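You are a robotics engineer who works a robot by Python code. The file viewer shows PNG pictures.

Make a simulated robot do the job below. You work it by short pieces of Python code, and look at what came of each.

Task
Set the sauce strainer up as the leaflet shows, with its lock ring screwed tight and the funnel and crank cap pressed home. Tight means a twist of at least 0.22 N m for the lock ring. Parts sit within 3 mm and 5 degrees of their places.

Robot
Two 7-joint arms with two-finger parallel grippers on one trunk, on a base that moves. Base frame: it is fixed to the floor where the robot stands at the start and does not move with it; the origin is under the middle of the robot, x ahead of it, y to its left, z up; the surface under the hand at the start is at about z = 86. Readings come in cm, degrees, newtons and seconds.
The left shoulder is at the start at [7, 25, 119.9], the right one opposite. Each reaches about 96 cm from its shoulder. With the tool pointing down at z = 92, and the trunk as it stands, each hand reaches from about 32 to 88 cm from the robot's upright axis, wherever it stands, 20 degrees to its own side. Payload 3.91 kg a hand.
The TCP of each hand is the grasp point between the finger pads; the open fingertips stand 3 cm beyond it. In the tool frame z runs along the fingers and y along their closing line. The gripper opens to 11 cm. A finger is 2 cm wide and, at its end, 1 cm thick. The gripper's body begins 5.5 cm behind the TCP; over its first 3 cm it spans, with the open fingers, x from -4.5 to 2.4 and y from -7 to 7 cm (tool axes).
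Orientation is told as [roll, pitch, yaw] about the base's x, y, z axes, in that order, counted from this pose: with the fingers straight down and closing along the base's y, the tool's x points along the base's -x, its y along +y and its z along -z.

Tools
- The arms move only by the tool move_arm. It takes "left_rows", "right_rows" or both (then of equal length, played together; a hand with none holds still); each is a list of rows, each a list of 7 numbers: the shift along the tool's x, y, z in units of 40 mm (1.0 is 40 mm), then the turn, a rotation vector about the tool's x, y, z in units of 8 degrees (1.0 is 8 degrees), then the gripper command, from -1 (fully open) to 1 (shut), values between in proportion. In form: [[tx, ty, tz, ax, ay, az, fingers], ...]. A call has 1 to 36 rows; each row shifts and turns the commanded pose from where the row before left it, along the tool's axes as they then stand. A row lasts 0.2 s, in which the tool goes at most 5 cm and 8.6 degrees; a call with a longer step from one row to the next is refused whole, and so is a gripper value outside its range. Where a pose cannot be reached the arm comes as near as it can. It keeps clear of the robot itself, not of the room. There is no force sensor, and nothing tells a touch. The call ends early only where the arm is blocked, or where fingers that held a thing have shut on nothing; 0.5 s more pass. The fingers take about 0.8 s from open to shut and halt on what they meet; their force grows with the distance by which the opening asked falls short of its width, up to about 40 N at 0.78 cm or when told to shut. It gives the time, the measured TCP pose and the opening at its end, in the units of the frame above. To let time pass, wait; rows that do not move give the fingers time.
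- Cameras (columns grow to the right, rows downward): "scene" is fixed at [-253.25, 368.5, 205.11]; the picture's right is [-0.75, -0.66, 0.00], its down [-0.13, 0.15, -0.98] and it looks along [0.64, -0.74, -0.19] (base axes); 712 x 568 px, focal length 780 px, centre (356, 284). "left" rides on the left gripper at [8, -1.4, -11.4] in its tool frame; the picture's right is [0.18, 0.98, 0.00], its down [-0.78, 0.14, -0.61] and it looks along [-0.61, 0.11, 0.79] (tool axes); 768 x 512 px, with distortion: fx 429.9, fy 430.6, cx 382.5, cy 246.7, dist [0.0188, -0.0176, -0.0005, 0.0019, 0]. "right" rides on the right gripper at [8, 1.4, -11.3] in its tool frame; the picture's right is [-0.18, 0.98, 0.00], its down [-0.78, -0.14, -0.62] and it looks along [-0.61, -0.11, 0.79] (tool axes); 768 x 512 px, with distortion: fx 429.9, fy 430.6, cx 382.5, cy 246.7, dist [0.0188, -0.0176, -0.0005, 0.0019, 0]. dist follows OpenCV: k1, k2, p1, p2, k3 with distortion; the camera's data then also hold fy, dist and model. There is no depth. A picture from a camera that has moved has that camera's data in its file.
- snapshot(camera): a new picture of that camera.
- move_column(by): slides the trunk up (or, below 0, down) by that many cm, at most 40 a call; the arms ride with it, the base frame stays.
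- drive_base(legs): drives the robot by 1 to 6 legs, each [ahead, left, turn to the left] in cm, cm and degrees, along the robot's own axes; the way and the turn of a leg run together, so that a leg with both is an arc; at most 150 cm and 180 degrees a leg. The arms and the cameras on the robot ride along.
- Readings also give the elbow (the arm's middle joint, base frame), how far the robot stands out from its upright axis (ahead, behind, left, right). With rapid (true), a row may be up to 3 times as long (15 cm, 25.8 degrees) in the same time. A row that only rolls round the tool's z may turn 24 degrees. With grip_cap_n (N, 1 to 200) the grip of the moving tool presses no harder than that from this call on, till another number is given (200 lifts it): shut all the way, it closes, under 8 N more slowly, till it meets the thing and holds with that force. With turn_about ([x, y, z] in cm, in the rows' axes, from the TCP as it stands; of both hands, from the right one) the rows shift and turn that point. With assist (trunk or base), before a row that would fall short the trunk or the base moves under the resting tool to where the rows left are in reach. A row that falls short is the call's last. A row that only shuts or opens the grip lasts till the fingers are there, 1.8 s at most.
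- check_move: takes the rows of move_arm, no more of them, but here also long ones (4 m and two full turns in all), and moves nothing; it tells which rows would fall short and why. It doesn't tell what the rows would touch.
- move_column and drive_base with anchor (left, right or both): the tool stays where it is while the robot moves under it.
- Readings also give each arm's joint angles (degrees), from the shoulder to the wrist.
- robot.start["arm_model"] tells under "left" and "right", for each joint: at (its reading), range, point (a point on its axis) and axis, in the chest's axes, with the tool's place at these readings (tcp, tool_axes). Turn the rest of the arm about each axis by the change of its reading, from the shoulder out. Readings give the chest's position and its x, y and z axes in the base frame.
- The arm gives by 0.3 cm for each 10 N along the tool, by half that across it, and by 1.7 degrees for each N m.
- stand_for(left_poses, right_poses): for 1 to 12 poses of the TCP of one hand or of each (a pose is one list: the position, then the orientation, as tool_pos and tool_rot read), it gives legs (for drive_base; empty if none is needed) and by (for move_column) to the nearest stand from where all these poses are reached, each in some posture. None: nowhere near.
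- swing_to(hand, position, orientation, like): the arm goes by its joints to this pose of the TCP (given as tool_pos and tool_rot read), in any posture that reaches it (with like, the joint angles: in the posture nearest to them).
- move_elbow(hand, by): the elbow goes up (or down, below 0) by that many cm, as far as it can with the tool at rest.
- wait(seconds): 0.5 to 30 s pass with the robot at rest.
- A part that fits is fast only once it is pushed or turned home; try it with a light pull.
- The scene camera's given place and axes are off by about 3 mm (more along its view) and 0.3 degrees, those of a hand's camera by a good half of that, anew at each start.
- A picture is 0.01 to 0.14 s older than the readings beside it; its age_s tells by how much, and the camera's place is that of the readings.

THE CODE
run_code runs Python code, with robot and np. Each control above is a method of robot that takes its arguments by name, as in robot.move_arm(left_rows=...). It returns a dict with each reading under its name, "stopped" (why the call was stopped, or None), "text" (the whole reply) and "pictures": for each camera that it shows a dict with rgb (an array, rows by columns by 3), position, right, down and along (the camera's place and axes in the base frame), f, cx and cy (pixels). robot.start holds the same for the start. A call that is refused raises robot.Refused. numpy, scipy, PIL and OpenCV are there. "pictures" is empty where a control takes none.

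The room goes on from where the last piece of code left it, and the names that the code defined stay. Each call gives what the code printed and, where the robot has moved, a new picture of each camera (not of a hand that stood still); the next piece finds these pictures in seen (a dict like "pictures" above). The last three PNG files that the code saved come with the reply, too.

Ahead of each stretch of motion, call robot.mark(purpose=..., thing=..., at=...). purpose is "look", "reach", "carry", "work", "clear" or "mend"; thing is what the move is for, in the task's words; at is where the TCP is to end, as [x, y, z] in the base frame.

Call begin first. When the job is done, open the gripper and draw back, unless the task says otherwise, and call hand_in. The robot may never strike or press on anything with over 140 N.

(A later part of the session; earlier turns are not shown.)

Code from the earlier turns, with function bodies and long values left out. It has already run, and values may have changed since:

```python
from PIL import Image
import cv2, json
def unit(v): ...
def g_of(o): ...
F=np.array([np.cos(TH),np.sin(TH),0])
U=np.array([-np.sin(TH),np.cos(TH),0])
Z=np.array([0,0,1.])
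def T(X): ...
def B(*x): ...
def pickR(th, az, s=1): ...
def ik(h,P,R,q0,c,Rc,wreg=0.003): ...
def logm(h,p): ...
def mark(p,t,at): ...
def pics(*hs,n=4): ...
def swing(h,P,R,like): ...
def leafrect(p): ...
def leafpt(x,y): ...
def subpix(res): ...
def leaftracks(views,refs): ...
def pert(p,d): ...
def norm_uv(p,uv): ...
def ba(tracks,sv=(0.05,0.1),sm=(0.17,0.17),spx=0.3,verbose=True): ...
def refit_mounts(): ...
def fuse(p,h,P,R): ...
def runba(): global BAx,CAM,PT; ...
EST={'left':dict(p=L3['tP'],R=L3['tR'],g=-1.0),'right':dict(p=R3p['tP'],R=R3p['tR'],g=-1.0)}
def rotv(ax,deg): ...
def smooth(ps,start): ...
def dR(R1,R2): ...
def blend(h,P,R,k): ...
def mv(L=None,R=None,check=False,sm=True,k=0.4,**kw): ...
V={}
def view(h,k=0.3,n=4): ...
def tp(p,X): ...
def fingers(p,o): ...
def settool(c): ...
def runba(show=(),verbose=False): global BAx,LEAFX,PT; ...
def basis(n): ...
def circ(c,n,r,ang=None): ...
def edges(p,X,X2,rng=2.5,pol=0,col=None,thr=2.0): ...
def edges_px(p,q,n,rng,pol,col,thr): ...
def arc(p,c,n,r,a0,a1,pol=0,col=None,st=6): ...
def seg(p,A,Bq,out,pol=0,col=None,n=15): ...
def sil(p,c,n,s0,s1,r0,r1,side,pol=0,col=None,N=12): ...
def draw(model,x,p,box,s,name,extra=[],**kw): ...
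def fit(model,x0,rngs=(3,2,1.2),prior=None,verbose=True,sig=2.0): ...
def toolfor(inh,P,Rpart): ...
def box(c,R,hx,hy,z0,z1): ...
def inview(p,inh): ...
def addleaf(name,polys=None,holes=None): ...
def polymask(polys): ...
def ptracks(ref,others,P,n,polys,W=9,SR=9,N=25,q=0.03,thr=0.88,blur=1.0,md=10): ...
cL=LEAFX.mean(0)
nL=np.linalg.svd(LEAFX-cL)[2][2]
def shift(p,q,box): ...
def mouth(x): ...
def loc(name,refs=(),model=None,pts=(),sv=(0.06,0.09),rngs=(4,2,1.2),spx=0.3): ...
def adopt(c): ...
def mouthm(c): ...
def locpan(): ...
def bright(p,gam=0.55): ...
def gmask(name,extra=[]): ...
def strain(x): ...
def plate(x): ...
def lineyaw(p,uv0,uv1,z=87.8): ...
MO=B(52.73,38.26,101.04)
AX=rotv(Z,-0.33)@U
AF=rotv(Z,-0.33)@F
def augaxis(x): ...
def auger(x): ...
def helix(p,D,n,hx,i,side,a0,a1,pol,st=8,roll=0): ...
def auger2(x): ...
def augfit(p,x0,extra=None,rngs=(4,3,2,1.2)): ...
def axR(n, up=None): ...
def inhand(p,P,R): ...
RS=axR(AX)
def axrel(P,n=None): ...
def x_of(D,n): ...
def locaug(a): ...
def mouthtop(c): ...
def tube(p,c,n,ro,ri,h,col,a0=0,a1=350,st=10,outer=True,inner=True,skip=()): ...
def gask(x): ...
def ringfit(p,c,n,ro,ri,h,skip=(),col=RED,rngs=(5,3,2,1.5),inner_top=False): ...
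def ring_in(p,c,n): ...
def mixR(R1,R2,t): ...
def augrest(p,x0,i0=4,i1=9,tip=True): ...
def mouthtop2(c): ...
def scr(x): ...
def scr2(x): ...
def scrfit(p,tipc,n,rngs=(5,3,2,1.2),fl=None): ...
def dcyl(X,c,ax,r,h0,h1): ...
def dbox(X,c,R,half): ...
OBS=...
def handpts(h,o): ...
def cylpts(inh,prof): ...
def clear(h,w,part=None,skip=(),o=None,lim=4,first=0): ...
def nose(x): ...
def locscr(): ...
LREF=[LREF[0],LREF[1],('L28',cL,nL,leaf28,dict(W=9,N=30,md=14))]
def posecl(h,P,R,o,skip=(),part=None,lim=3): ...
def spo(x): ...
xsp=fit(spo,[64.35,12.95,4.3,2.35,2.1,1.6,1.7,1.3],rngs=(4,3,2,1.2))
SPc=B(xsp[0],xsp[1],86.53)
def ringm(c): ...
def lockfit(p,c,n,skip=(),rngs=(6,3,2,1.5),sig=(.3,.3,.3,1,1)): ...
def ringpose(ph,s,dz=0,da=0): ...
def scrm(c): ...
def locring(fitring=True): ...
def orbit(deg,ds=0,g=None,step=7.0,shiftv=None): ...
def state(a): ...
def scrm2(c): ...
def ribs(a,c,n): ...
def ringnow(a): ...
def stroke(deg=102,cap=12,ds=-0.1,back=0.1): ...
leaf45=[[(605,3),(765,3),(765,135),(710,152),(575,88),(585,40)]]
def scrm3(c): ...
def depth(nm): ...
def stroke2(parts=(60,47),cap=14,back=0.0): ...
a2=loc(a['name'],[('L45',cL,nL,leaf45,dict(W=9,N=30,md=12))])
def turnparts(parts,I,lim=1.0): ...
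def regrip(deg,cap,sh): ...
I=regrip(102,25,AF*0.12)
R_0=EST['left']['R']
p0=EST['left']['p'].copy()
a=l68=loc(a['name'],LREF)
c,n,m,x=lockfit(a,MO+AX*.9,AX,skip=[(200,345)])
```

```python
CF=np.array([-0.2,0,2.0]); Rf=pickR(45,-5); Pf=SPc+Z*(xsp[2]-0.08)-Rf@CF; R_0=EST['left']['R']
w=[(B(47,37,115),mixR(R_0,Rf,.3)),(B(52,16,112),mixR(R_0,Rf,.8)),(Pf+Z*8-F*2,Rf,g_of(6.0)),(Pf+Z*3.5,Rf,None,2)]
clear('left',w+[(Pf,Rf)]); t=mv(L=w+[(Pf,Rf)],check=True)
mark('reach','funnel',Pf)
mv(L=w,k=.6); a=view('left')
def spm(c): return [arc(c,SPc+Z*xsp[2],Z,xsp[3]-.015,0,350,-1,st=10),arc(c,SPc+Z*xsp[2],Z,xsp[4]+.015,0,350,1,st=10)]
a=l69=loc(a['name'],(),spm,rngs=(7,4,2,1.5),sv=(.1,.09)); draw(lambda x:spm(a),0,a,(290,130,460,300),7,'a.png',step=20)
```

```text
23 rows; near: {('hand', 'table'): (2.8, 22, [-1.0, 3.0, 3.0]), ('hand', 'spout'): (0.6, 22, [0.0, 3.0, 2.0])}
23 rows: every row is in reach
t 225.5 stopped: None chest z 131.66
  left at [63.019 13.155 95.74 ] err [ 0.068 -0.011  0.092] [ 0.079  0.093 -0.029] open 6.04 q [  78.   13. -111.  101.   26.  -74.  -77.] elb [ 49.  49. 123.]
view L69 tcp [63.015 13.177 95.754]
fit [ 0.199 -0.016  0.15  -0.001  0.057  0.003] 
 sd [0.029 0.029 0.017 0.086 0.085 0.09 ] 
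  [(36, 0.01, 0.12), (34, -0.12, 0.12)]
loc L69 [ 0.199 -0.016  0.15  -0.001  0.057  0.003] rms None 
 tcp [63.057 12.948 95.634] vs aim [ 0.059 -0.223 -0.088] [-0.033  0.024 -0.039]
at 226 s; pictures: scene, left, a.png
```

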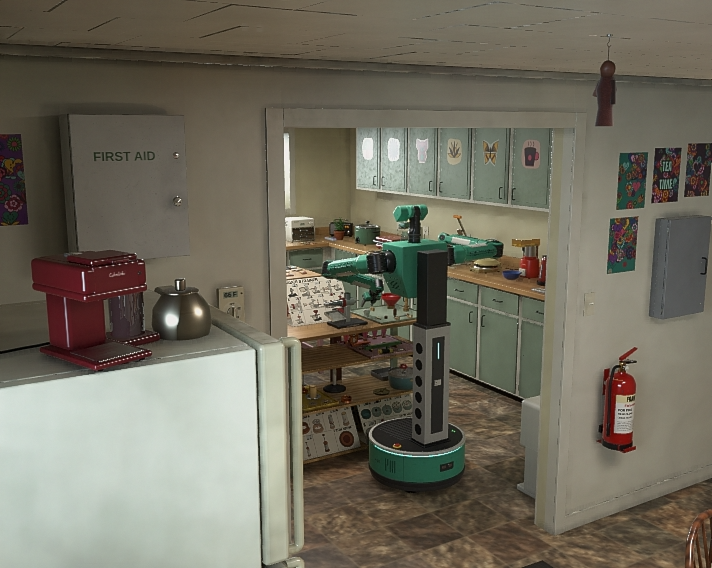

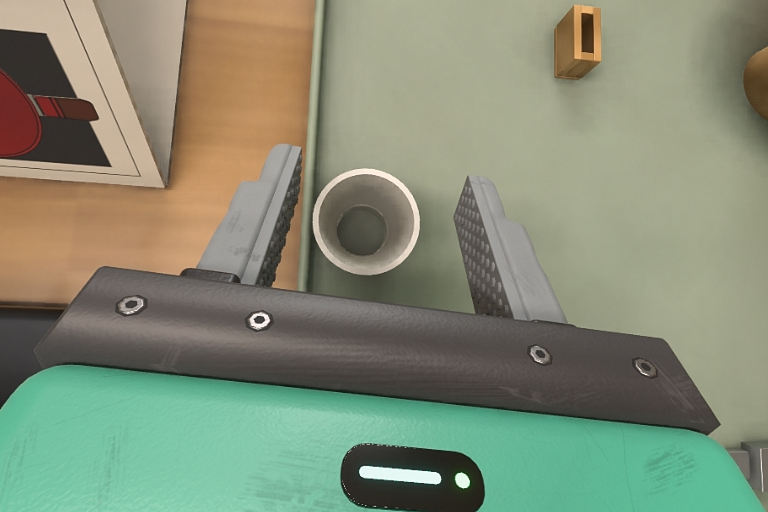

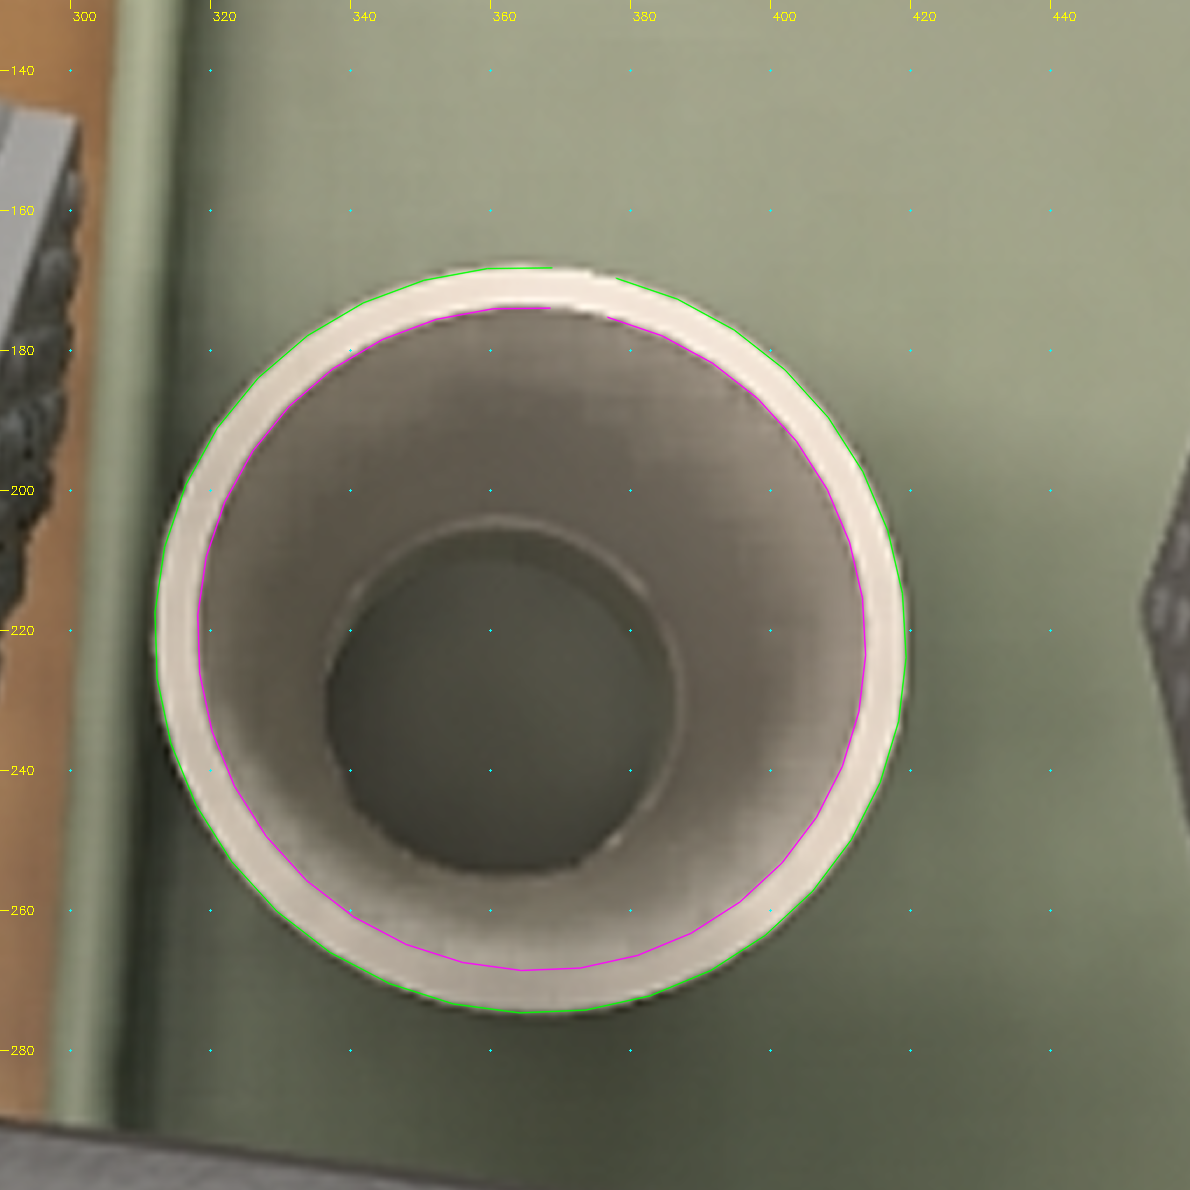

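```python
blend('left',a['tP'],a['tR'],.5)
mv(L=[(Pf,Rf,g_of(5.6),1.0)],k=0)
mv(L=[(None,None,g_of(5.1)),(None,None,g_of(4.7)),(None,None,1.0)],k=0.3,sm=False); a=view('left')
def spofit(p,c,n,rngs=(6,3,2,1.5),pol=1,bore=True):
    e1,e2=basis(n)
    def pose(x): return c+x[:3],unit(n+e1*np.radians(x[3])+e2*np.radians(x[4]))
    def m(x):
        cc,nn=pose(x); return [arc(p,cc,nn,xsp[3]-.015,0,350,-pol,st=10),arc(p,cc,nn,xsp[4]+.015,0,350,pol,st=10)]+([arc(p,cc-nn*(xsp[2]-1.4),nn,1.29,0,350,pol,st=10)] if bore else [])
    x=fit(m,np.zeros(5),rngs=rngs,sig=np.array([.3,.3,.3,3,3])); return pose(x)+(m,x)
c,n,m,x=spofit(a,SPc+Z*xsp[2]+(a['tP']-Pf),Z); print(T(c),T(n),a['tR'].T@(c-a['tP']),a['tR'].T@n); draw(m,x,a,(280,100,480,300),6,'a.png',step=20)
```

```text
t 227.1 stopped: None chest z 131.85
  left at [62.972 13.204 92.07 ] err [ 0.022  0.037 -0.078] [-0.035 -0.399  0.1  ] open 5.74 q [  75.   12. -114.   98.   22.  -72.  -75.] elb [ 48.  48. 121.]
t 228.6 stopped: None chest z 131.85
  left at [63.016 13.165 92.07 ] err [ 0.065 -0.002 -0.078] [ 0.  -0.  -0.2] open 4.67 q [  75.   12. -114.   98.   22.  -72.  -75.] elb [ 48.  48. 121.]
view L70 tcp [62.938 13.106 92.124]
fit [-0.03   0.04   0.158  0.772 -0.187] 
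 sd [0.003 0.004 0.012 0.118 0.134] 
  [(33, 0.03, 0.12), (34, -0.13, 0.13), (35, 0.2, 0.3)]
[64.165 13.025 90.806] [ 0.013 -0.003  1.   ] [-0.062 -0.027  1.801] [ 0.716  0.001 -0.698]
at 229 s; pictures: scene, left, a.png
```

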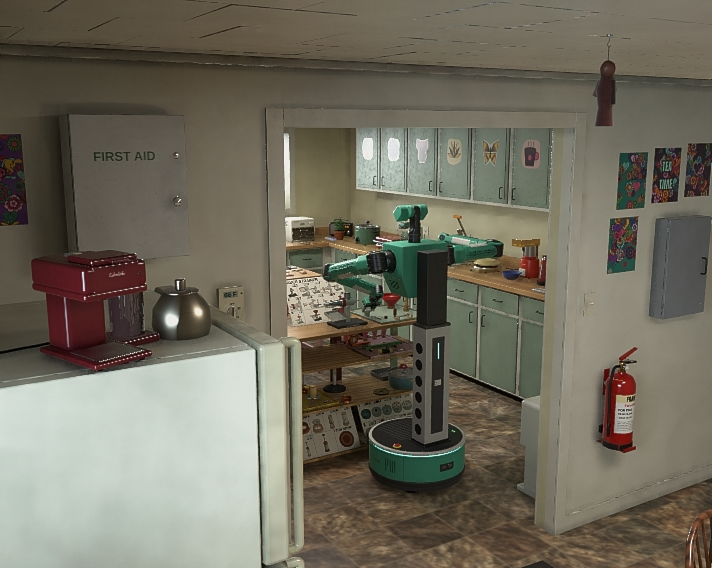

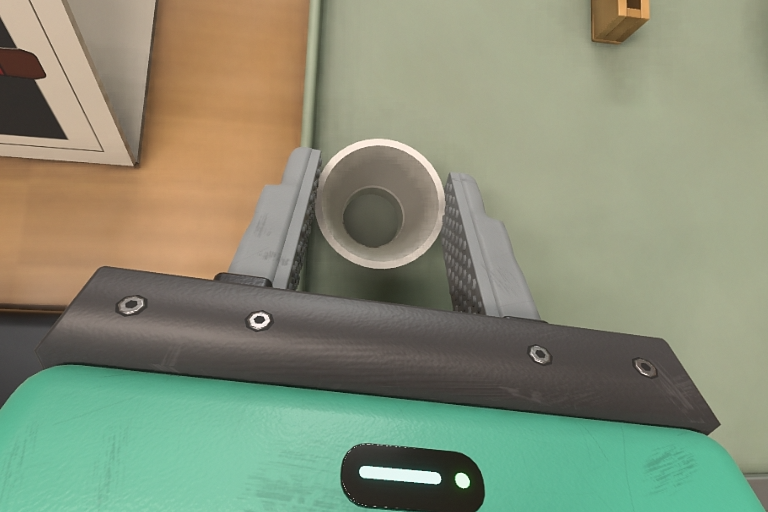

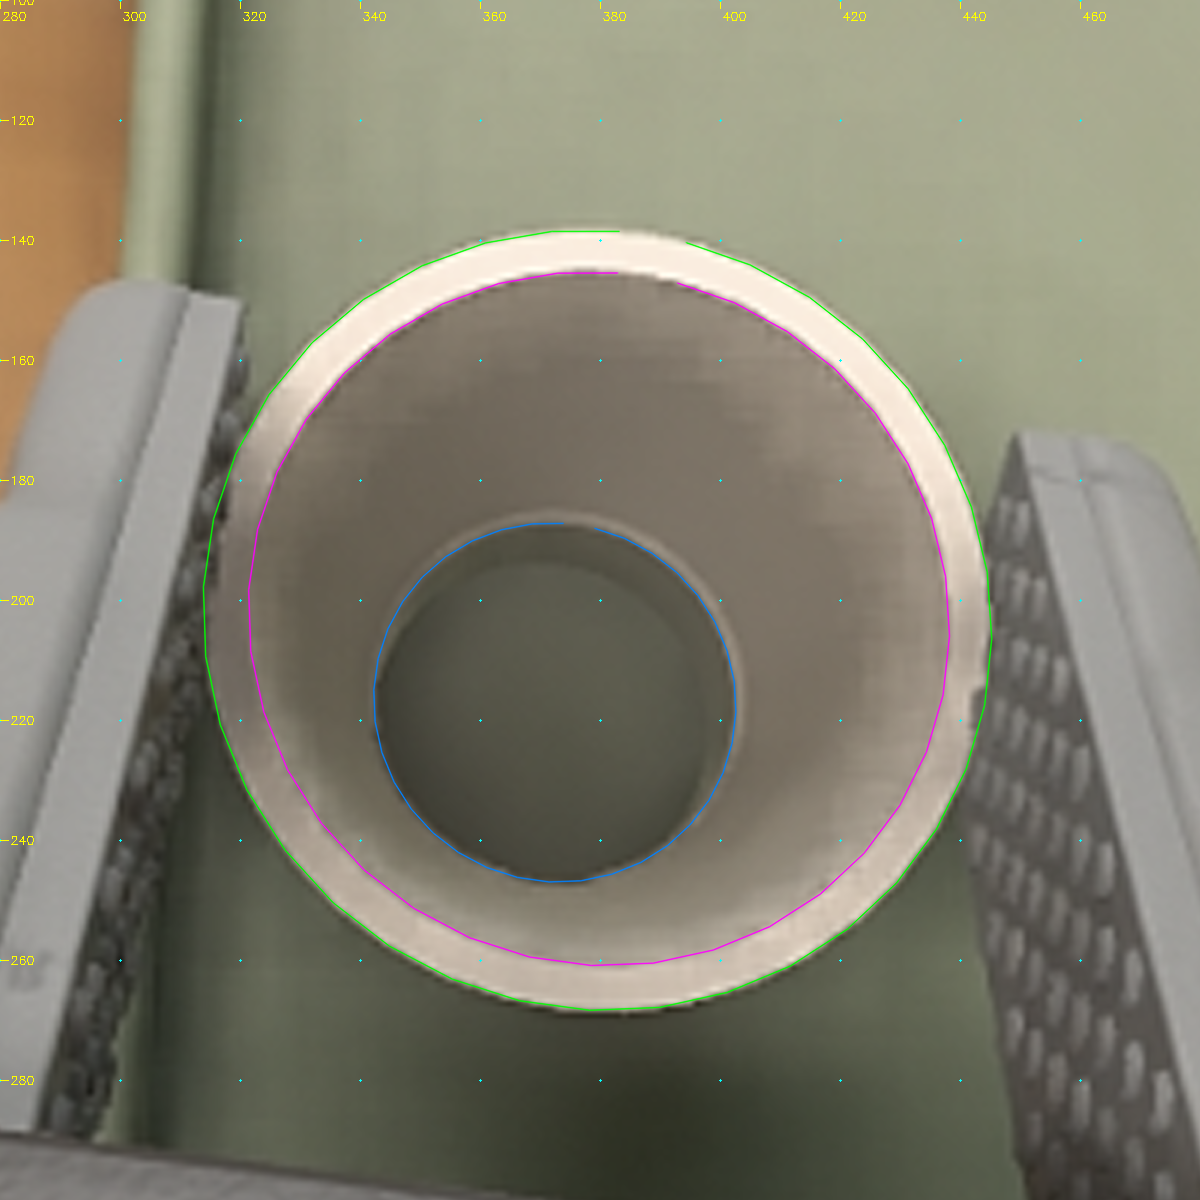

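```python
def spofit(p,c,n,rngs=(6,3,2,1.5),pol=1,bore=True):
    e1,e2=basis(n)
    def pose(x): return c+x[:3],unit(n+e1*np.radians(x[3])+e2*np.radians(x[4]))
    def m(x):
        cc,nn=pose(x); return [arc(p,cc,nn,xsp[3]-.015,0,350,-pol,st=10),arc(p,cc,nn,xsp[4]+.015,0,350,pol,st=10)]+([arc(p,cc-nn*2.62,nn,1.275,0,350,pol,st=10)] if bore else [])
    x=fit(m,np.zeros(5),rngs=rngs,sig=np.array([.3,.3,.3,3,3])); return pose(x)+(m,x)
c,n,m,x=spofit(a,c,Z); print(T(c),T(n)); F0=a
f_in=ring_in(a,c,n); HF=4.2; p0=EST['left']['p'].copy()
Pq,Rq=toolfor(f_in,MO+AX*(12.65+HF+1.0)-Z*.2,RS)
w=[(p0+Z*3,None,None,1.5),(B(54,14,107),mixR(Rf,Rq,.25)),(B(46,27,115),mixR(Rf,Rq,.55)),(B(46,50,114),mixR(Rf,Rq,.9)),(Pq+Z*5+U*2-F*1.5,Rq),(Pq,Rq,None,2)]
clear('left',w,cylpts(f_in,[(0,2.4),(-4.2,1.7)]),o=4.7,skip=('spout',),first=2); mv(L=w+[(Pq-AX*3,Rq)],check=True)
mark('carry','funnel',Pq-AX*2.5)
mv(L=w,k=.6); a=view('left'); gmask(a['name']); a=l71=loc(a['name'],LREF)
c,R=inview(a,f_in); print('pred',axrel(c,R[:,1])); c,n,m,x=spofit(a,c,R[:,1],pol=0,rngs=(3,2,1.5)); print('rim',axrel(c,n),'end',axrel(c-n*HF)); draw(m,x,a,(280,100,480,300),6,'a.png',step=20)
```

```text
fit [-0.002  0.001  0.02   1.178 -0.503] 
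 sd [0.003 0.004 0.012 0.121 0.13 ] 
  [(33, 0.11, 0.13), (34, -0.12, 0.12), (35, 0.15, 0.26)]
[64.163 13.025 90.826] [ 0.021 -0.009  1.   ]
27 rows; near: {('hand', 'auger'): (3.7, 26, [-1.0, -2.4, 3.0]), ('part', 'auger'): (1.0, 26, [-4.1, 0.8, 3.6]), ('part', 'table'): (3.3, 2, [-1.9, -0.0, 5.9])}
28 rows: every row is in reach
t 234.3 stopped: None chest z 131.84
  left at [ 52.564  57.45  102.15 ] err [-0.296  0.069  0.056] [ 0.017 -0.144  0.211] open 4.67 q [ 58.  79. -76.  98. 128. -65. -89.] elb [ 18.  80. 127.]
view L71 tcp [ 52.505  57.443 102.134]
L16 42 tracks {'L71': 42}
L23 21 tracks {'L71': 21}
L28 29 tracks {'L71': 29}
loc L71 [-0.003 -0.025  0.073 -0.031  0.068  0.081] rms 0.43643738367013474 
 tcp [ 52.525  57.375 102.104] vs aim [-0.086 -0.051 -0.021] [ 0.008 -0.145  0.116]
pred [a -0.323  s 17.842  z -0.191] yaw -0.27 pitch 0.04
fit [-0.011 -0.028 -0.002 -0.108  0.404] 
 sd [0.004 0.014 0.004 0.121 0.128] 
  [(31, 0.09, 0.26), (34, -0.11, 0.15), (35, 0.09, 0.2)]
rim [a -0.325  s 17.812  z -0.193] yaw -0.37 pitch 0.45 end [a -0.298  s 13.612  z -0.226]
at 234 s; pictures: scene, left, a.png
```

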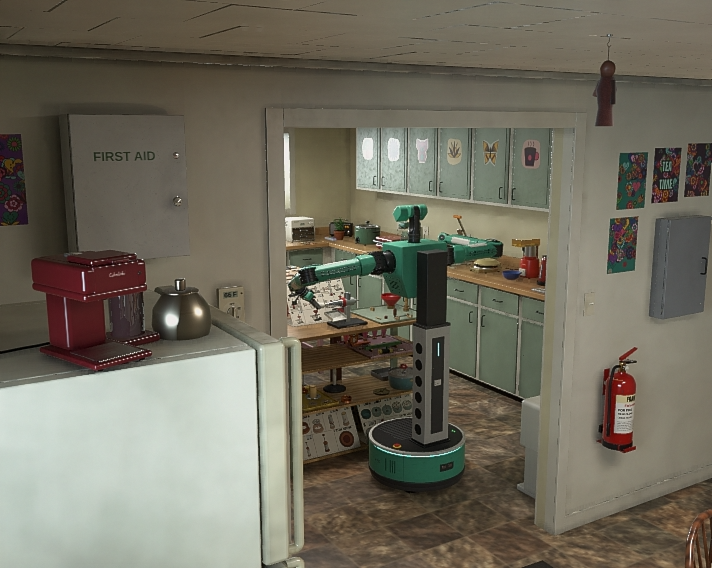

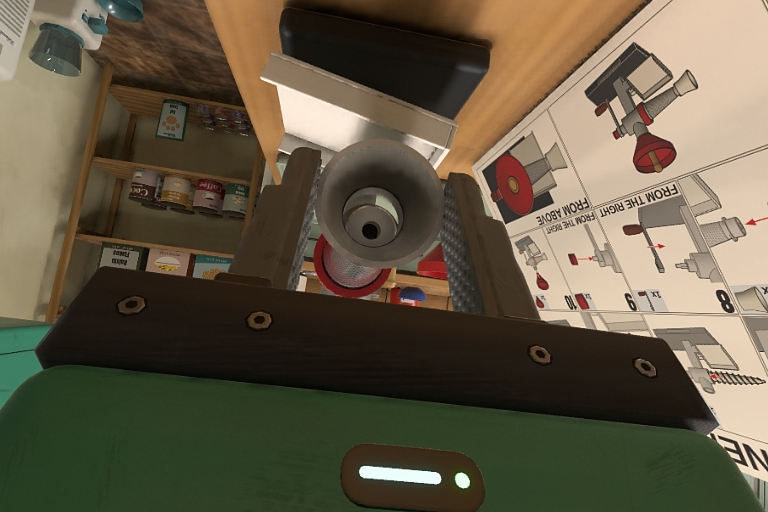

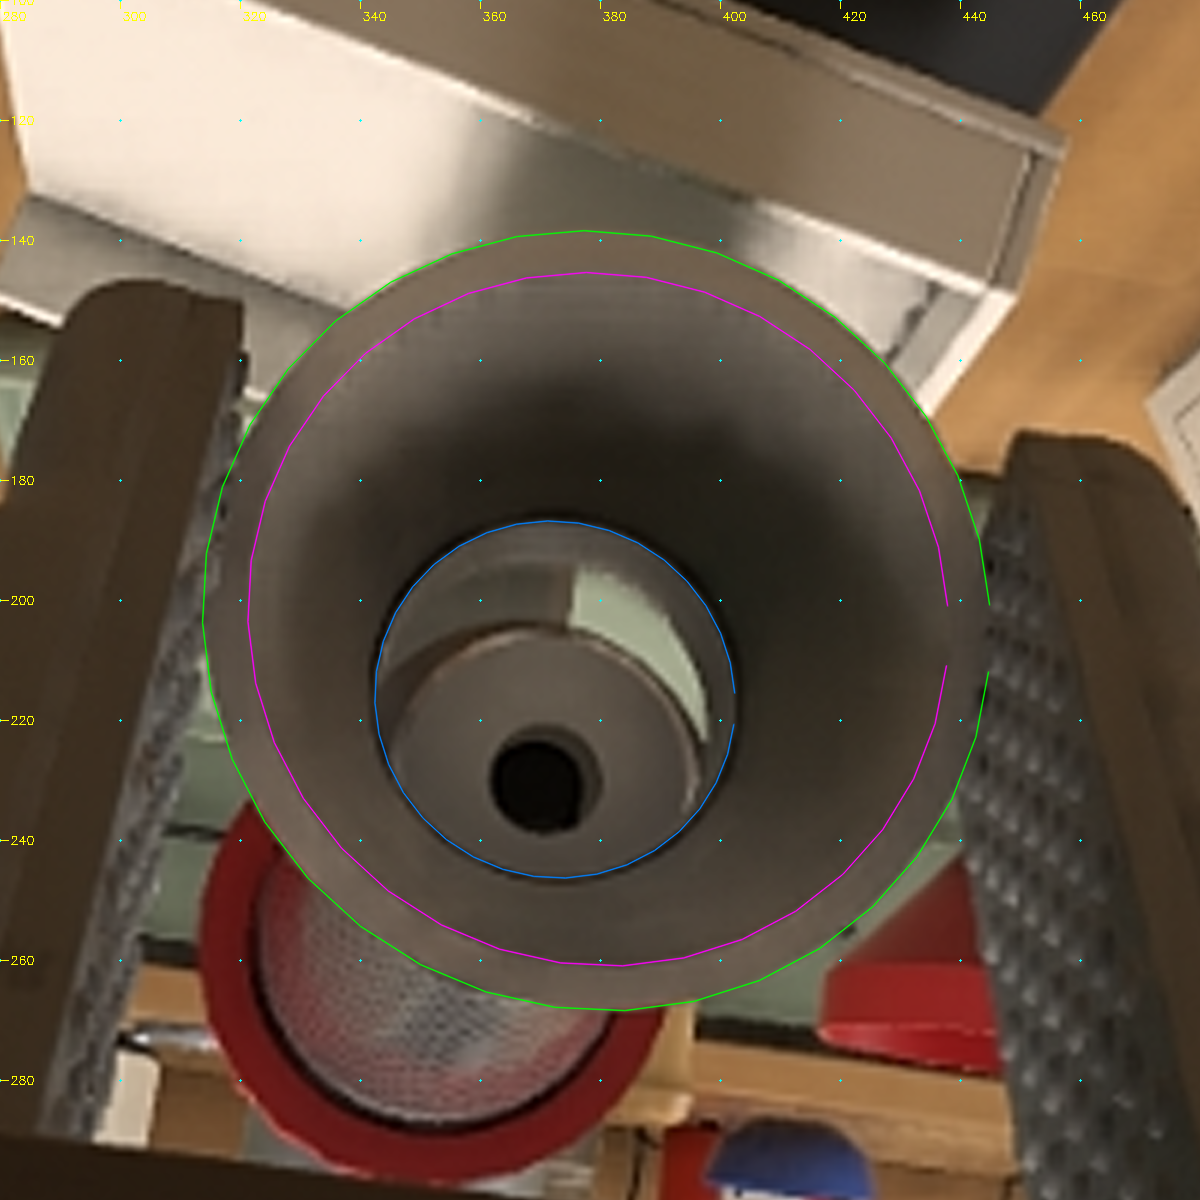

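```python
c0=inview(F0,f_in)[0]; f_in=ring_in(F0,c0,Z)
def borem(x):
    o=[]
    for p,(a0,a1) in((F0,(-80,30)),(l71,(-150,0))):
        c,R=inview(p,f_in); n=R[:,1]; o+=[arc(p,c-n*x[0],n,x[1],0,350,0,st=10),arc(p,c-n*x[2],n,x[3],a0,a1,0,st=8)]
    return o
xb=fit(borem,[2.9,1.29,4.15,1.29],rngs=(2,1.5,1.2),prior=lambda x:[(x[1]-x[3])/.01])
def stubfit(p,x0=(0,12.65,-.2)):
    def m(x):
        c=MO+AF*x[0]+AX*x[1]+Z*x[2]; return [arc(p,c,AX,.448,0,345,1,st=15),arc(p,c,AX,1.145,-150,-10,1,st=10)]
    x=fit(m,x0,rngs=(3,2,1.2),sig=np.array([.3,.02,.3])); return x,m
xt,m=stubfit(a); c,R=inview(a,f_in); print('rim',axrel(c,R[:,1]),'end',axrel(c-R[:,1]*xb[2]))
draw(m,xt,a,(330,175,415,255),14,'a.png',extra=[it[1] for it in borem(xb)[2:]])
```

```text
fit [2.868 1.284 4.127 1.285] 
 sd [0.017 0.003 0.045 0.01 ] 
  [(34, 0.03, 0.14), (13, 0.06, 0.06), (34, -0.06, 0.19), (15, -0.07, 0.19)]
fit [-0.079 12.645 -0.102] 
 sd [0.005 0.02  0.006] 
  [(24, -0.03, 0.11), (12, 0.13, 0.13)]
rim [a -0.323  s 17.842  z -0.191] yaw -0.67 pitch 1.26 end [a -0.275  s 13.717  z -0.282]
at 234 s; pictures: a.png
```

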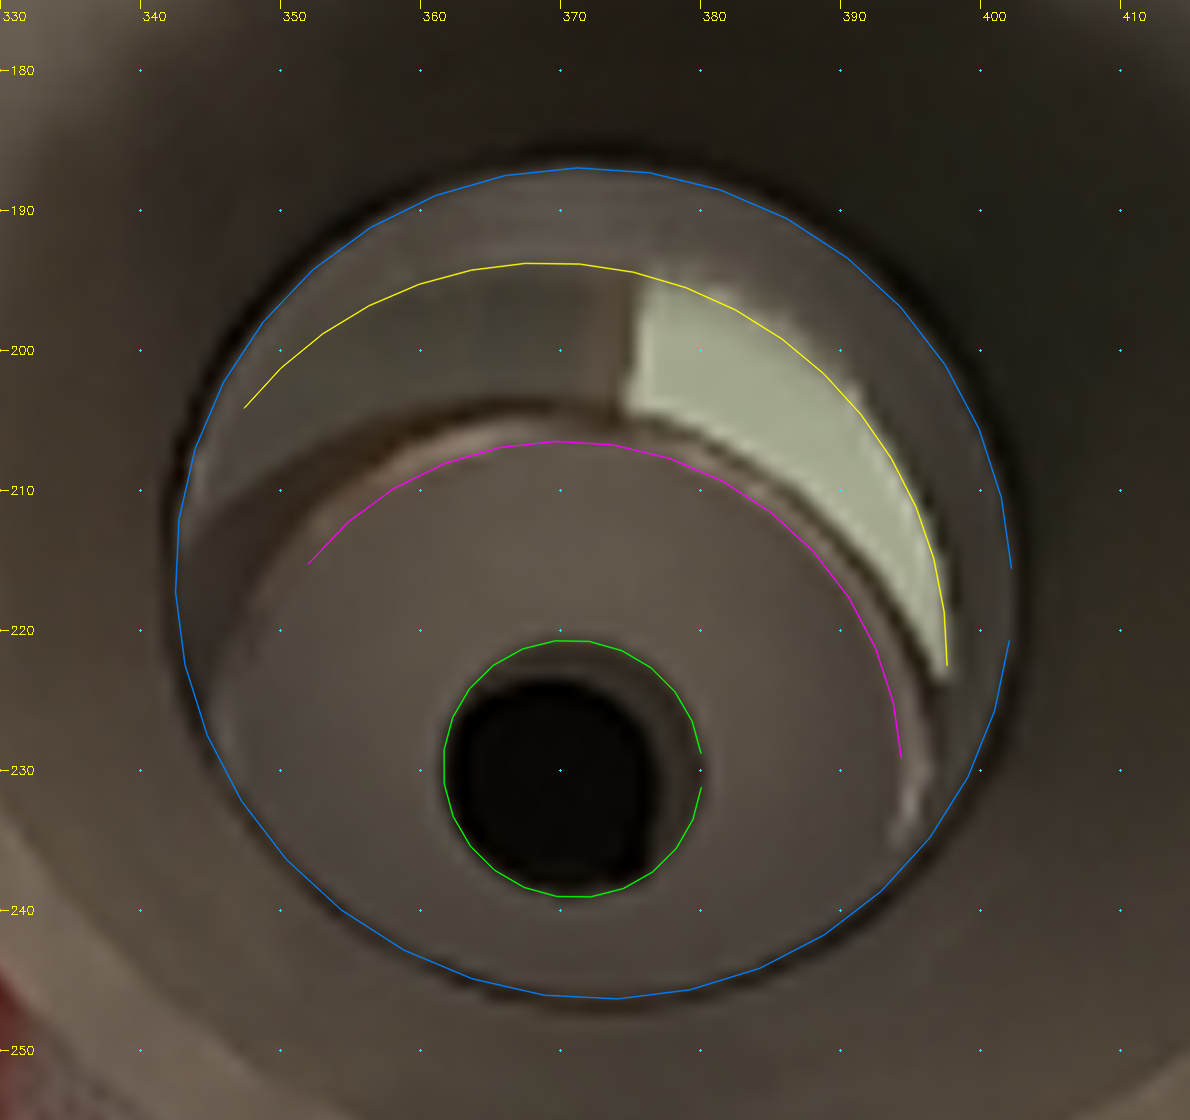

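```python
STUB=MO+AF*xt[0]+AX*xt[1]+Z*xt[2]; HF=4.15
def locspo(stub=True):
    a=view('left',k=0); gmask(a['name']); a=loc(a['name'],LREF); c,R=inview(a,f_in); print('rim',axrel(c,R[:,1]),'end',axrel(c-R[:,1]*HF),'shift',shift(V['L71'],a,(335,133,420,160)))
    ex=[circ(c,R[:,1],2.397),circ(c-R[:,1]*xb[0],R[:,1],xb[1])]
    x,m=stubfit(a,xt); draw(m,x,a,(300,125,460,285),7,'a.png',extra=ex); return a,c,R[:,1]
blend('left',a['tP'],a['tR'],.5)
Pq,Rq=toolfor(f_in,STUB+AX*(HF+0.25),RS)
mv(L=[(Pq,Rq,None,0.4)],k=0); a,c,n=locspo()
```

```text
t 235.9 stopped: None chest z 131.84
  left at [ 52.75   56.785 102.11 ] err [-0.036  0.182 -0.055] [-0.265  0.072  0.098] open 4.67 q [ 57.  78. -76.  98. 129. -65. -89.] elb [ 19.  80. 127.]
view L72 tcp [ 52.738  56.714 102.086]
L16 41 tracks {'L72': 41}
L23 22 tracks {'L72': 22}
L28 29 tracks {'L72': 29}
loc L72 [-0.007 -0.017  0.021 -0.039  0.094  0.09 ] rms 0.08581085918016142 
 tcp [ 52.756  56.696 102.074] vs aim [-0.03   0.093 -0.092] [-0.225 -0.062  0.245]
rim [a -0.102  s 17.133  z -0.188] yaw -0.24 pitch -0.22 end [a -0.084  s 12.983  z -0.172] shift [-2.72 -3.25  0.9 ]
fit [-0.087 12.641 -0.099] 
 sd [0.005 0.02  0.006] 
  [(22, -0.03, 0.09), (14, 0.06, 0.13)]
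at 236 s; pictures: scene, left, a.png
```

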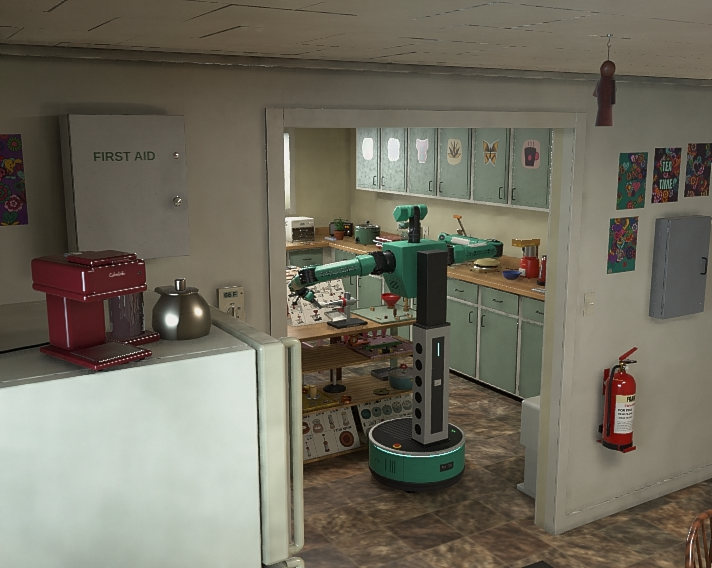

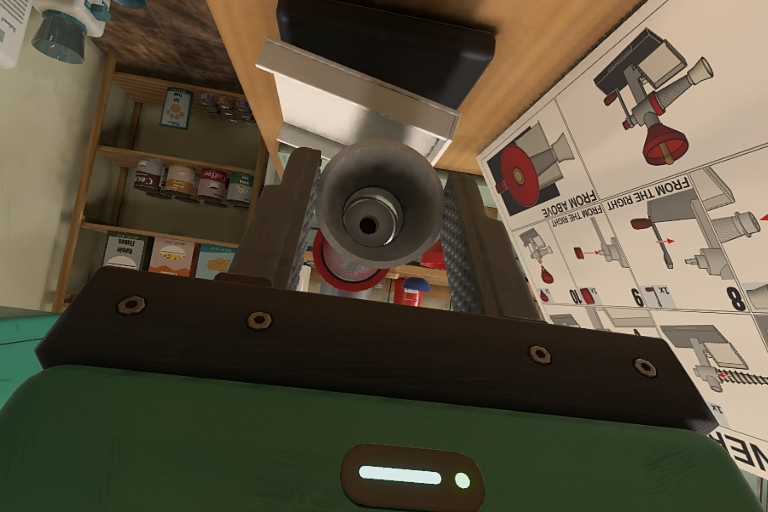

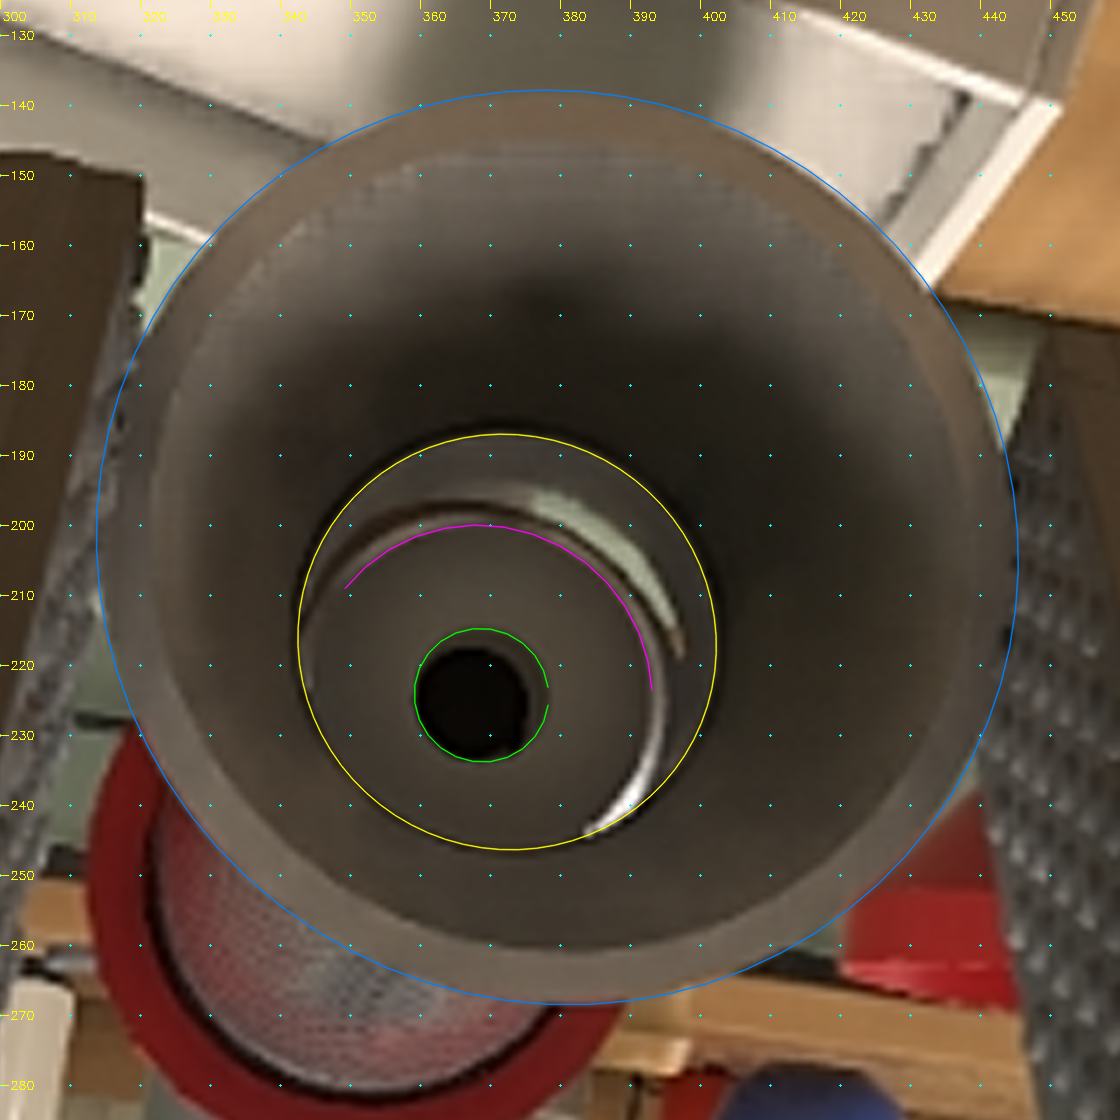

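```python
import inspect
print(LREF)
Image.fromarray(cv2.resize(CAM['L3']['rgb'],None,fx=2,fy=2,interpolation=cv2.INTER_CUBIC)).save('a.png')
Image.fromarray(cv2.resize(CAM['L72']['rgb'],None,fx=1.6,fy=1.6,interpolation=cv2.INTER_CUBIC)).save('b.png')
Image.fromarray(cv2.resize(CAM['R33']['rgb'],None,fx=2,fy=2,interpolation=cv2.INTER_CUBIC)).save('c.png')
```

```text
[('L16', array([80.721, 20.445, 95.223]), array([-0.828,  0.262,  0.496]), [[(430, 178), (590, 3), (765, 3), (765, 425), (725, 420), (675, 332), (610, 320), (560, 225), (520, 178), (485, 178), (474, 215), (492, 300)]], {'W': 9, 'N': 45, 'md': 14}), ('L23', array([80.721, 20.445, 95.223]), array([-0.828,  0.262,  0.496]), [[(535, 140), (655, 3), (765, 3), (765, 440), (725, 420), (675, 332), (640, 320)]], {'W': 9, 'N': 25, 'md': 14}), ('L28', array([80.721, 20.445, 95.223]), array([-0.828,  0.262,  0.496]), [[(492, 145), (640, 3), (765, 3), (765, 470), (725, 420), (675, 332), (562, 320)]], {'W': 9, 'N': 30, 'md': 14})]
at 236 s; pictures: a.png, b.png, c.png
```

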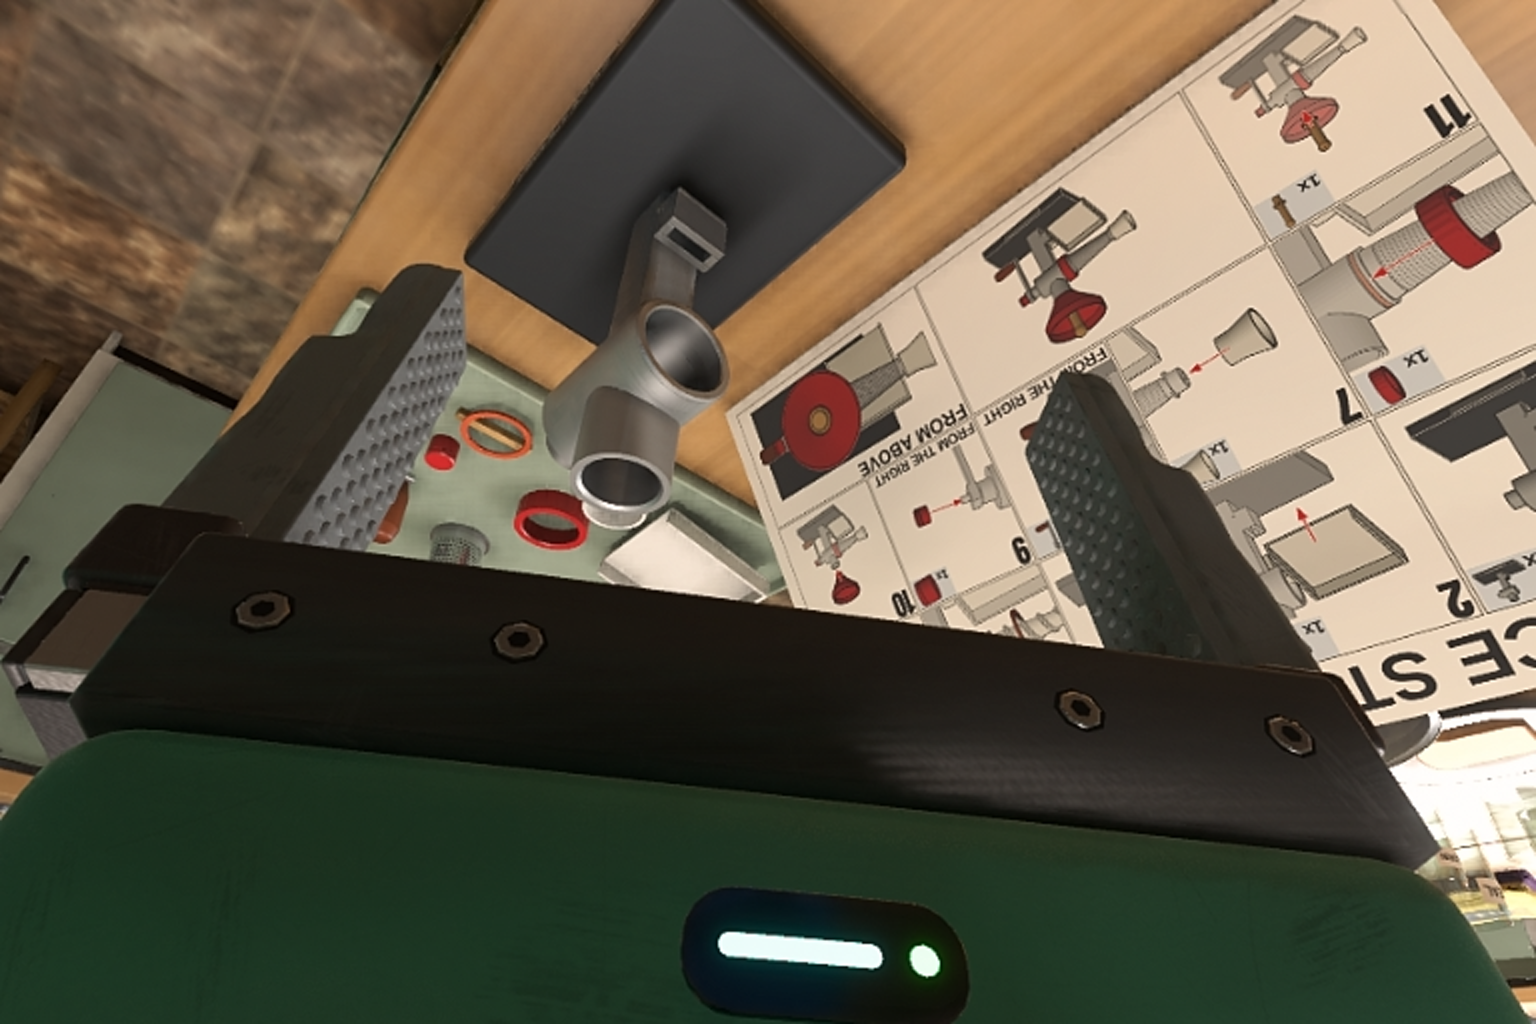

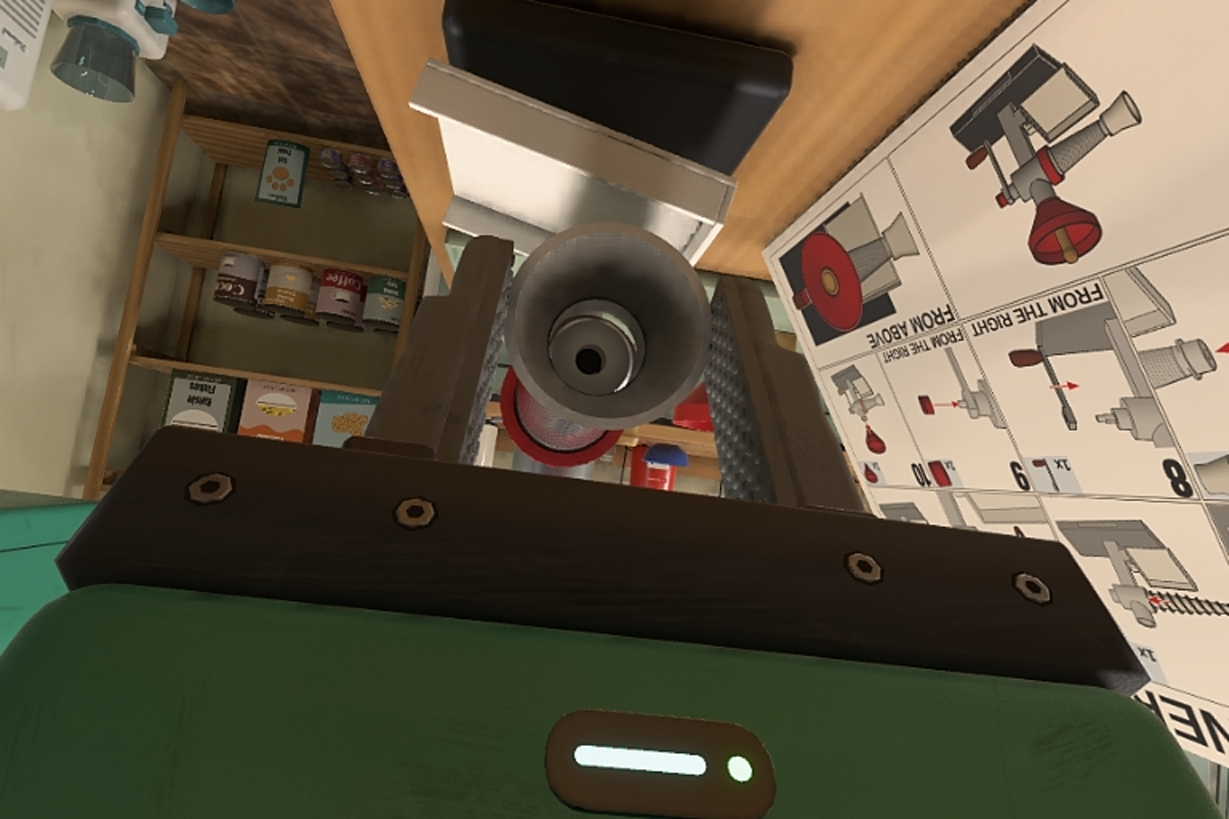

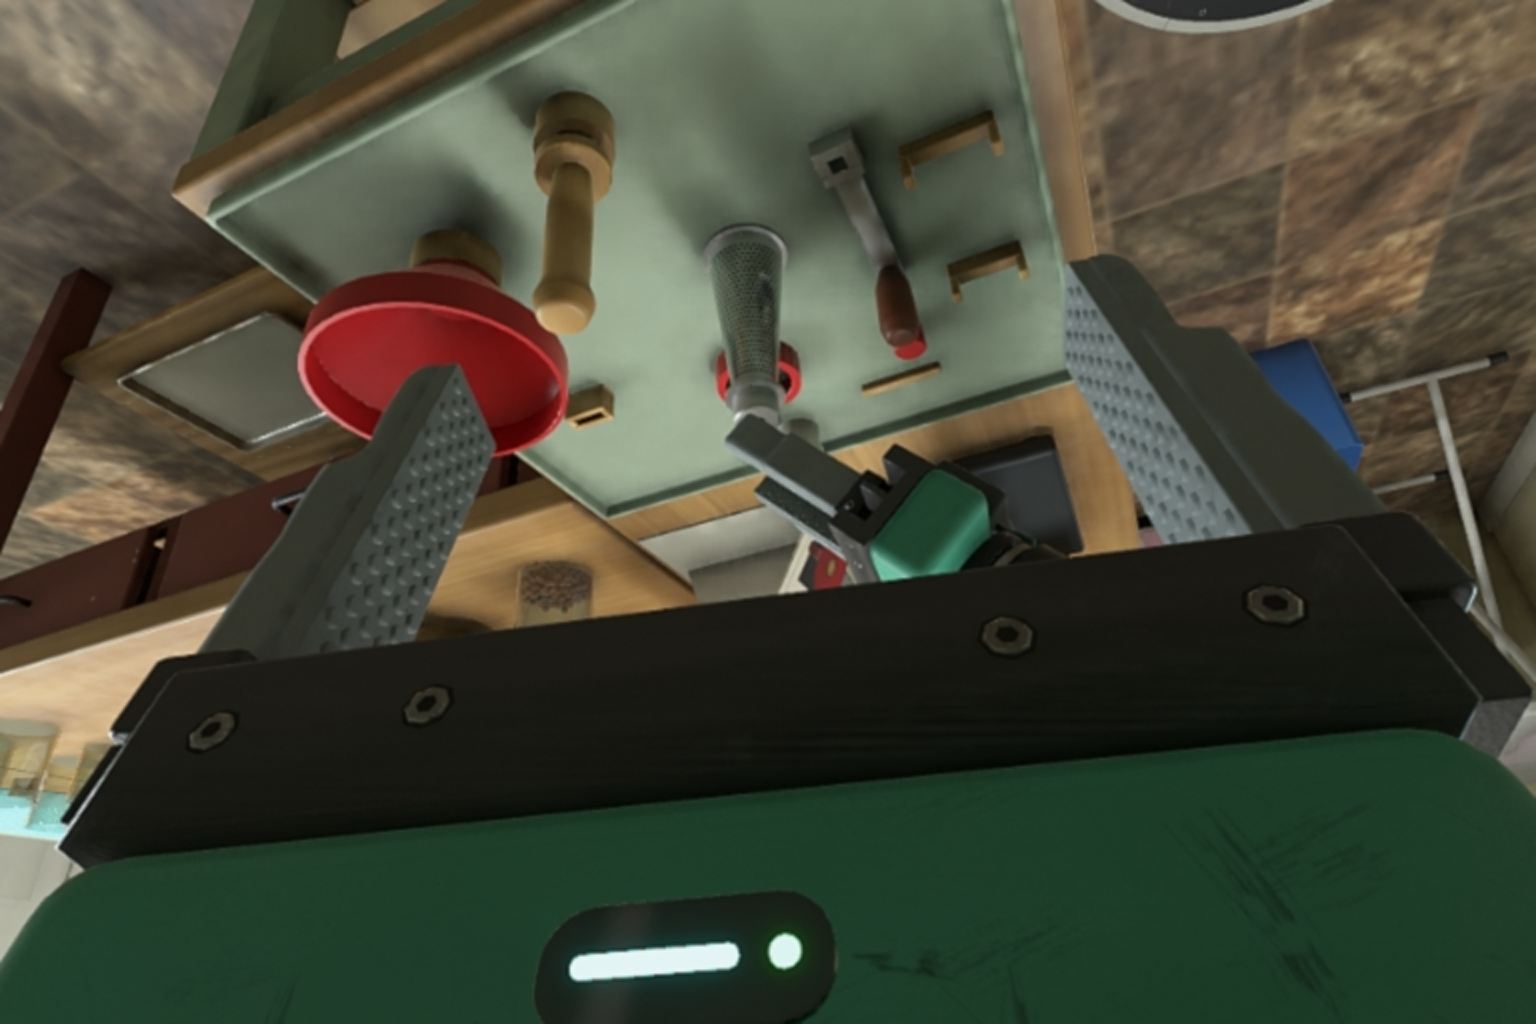

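```python
p0=EST['left']['p'].copy()
mark('work','funnel',p0-AX*1.85)
mv(L=[(p0-AX*0.25+Z*.05,None,None,0.4),(p0-AX*1.0+Z*.06,None,None,0.3)],k=0)
a,c,n=locspo()
```

```text
t 237.3 stopped: None chest z 131.84
  left at [ 52.818  55.759 102.16 ] err [ 0.038  0.156 -0.065] [-0.165  0.071  0.098] open 4.67 q [ 57.  78. -76.  99. 128. -64. -88.] elb [ 19.  80. 127.]
view L73 tcp [ 52.779  55.731 102.119]
L16 40 tracks {'L73': 40}
L23 24 tracks {'L73': 24}
L28 30 tracks {'L73': 30}
loc L73 [-0.021 -0.014  0.047  0.003  0.046  0.077] rms 0.09247410316763452 
 tcp [ 52.773  55.685 102.099] vs aim [-0.007  0.082 -0.126] [-0.151 -0.064  0.195]
rim [a -0.080  s 16.124  z -0.165] yaw -0.20 pitch -0.15 end [a -0.066  s 11.974  z -0.154] shift None
fit [-0.079 12.646 -0.107] 
 sd [0.006 0.02  0.006] 
  [(24, -0.05, 0.13), 0]
at 237 s; pictures: scene, left, a.png
```

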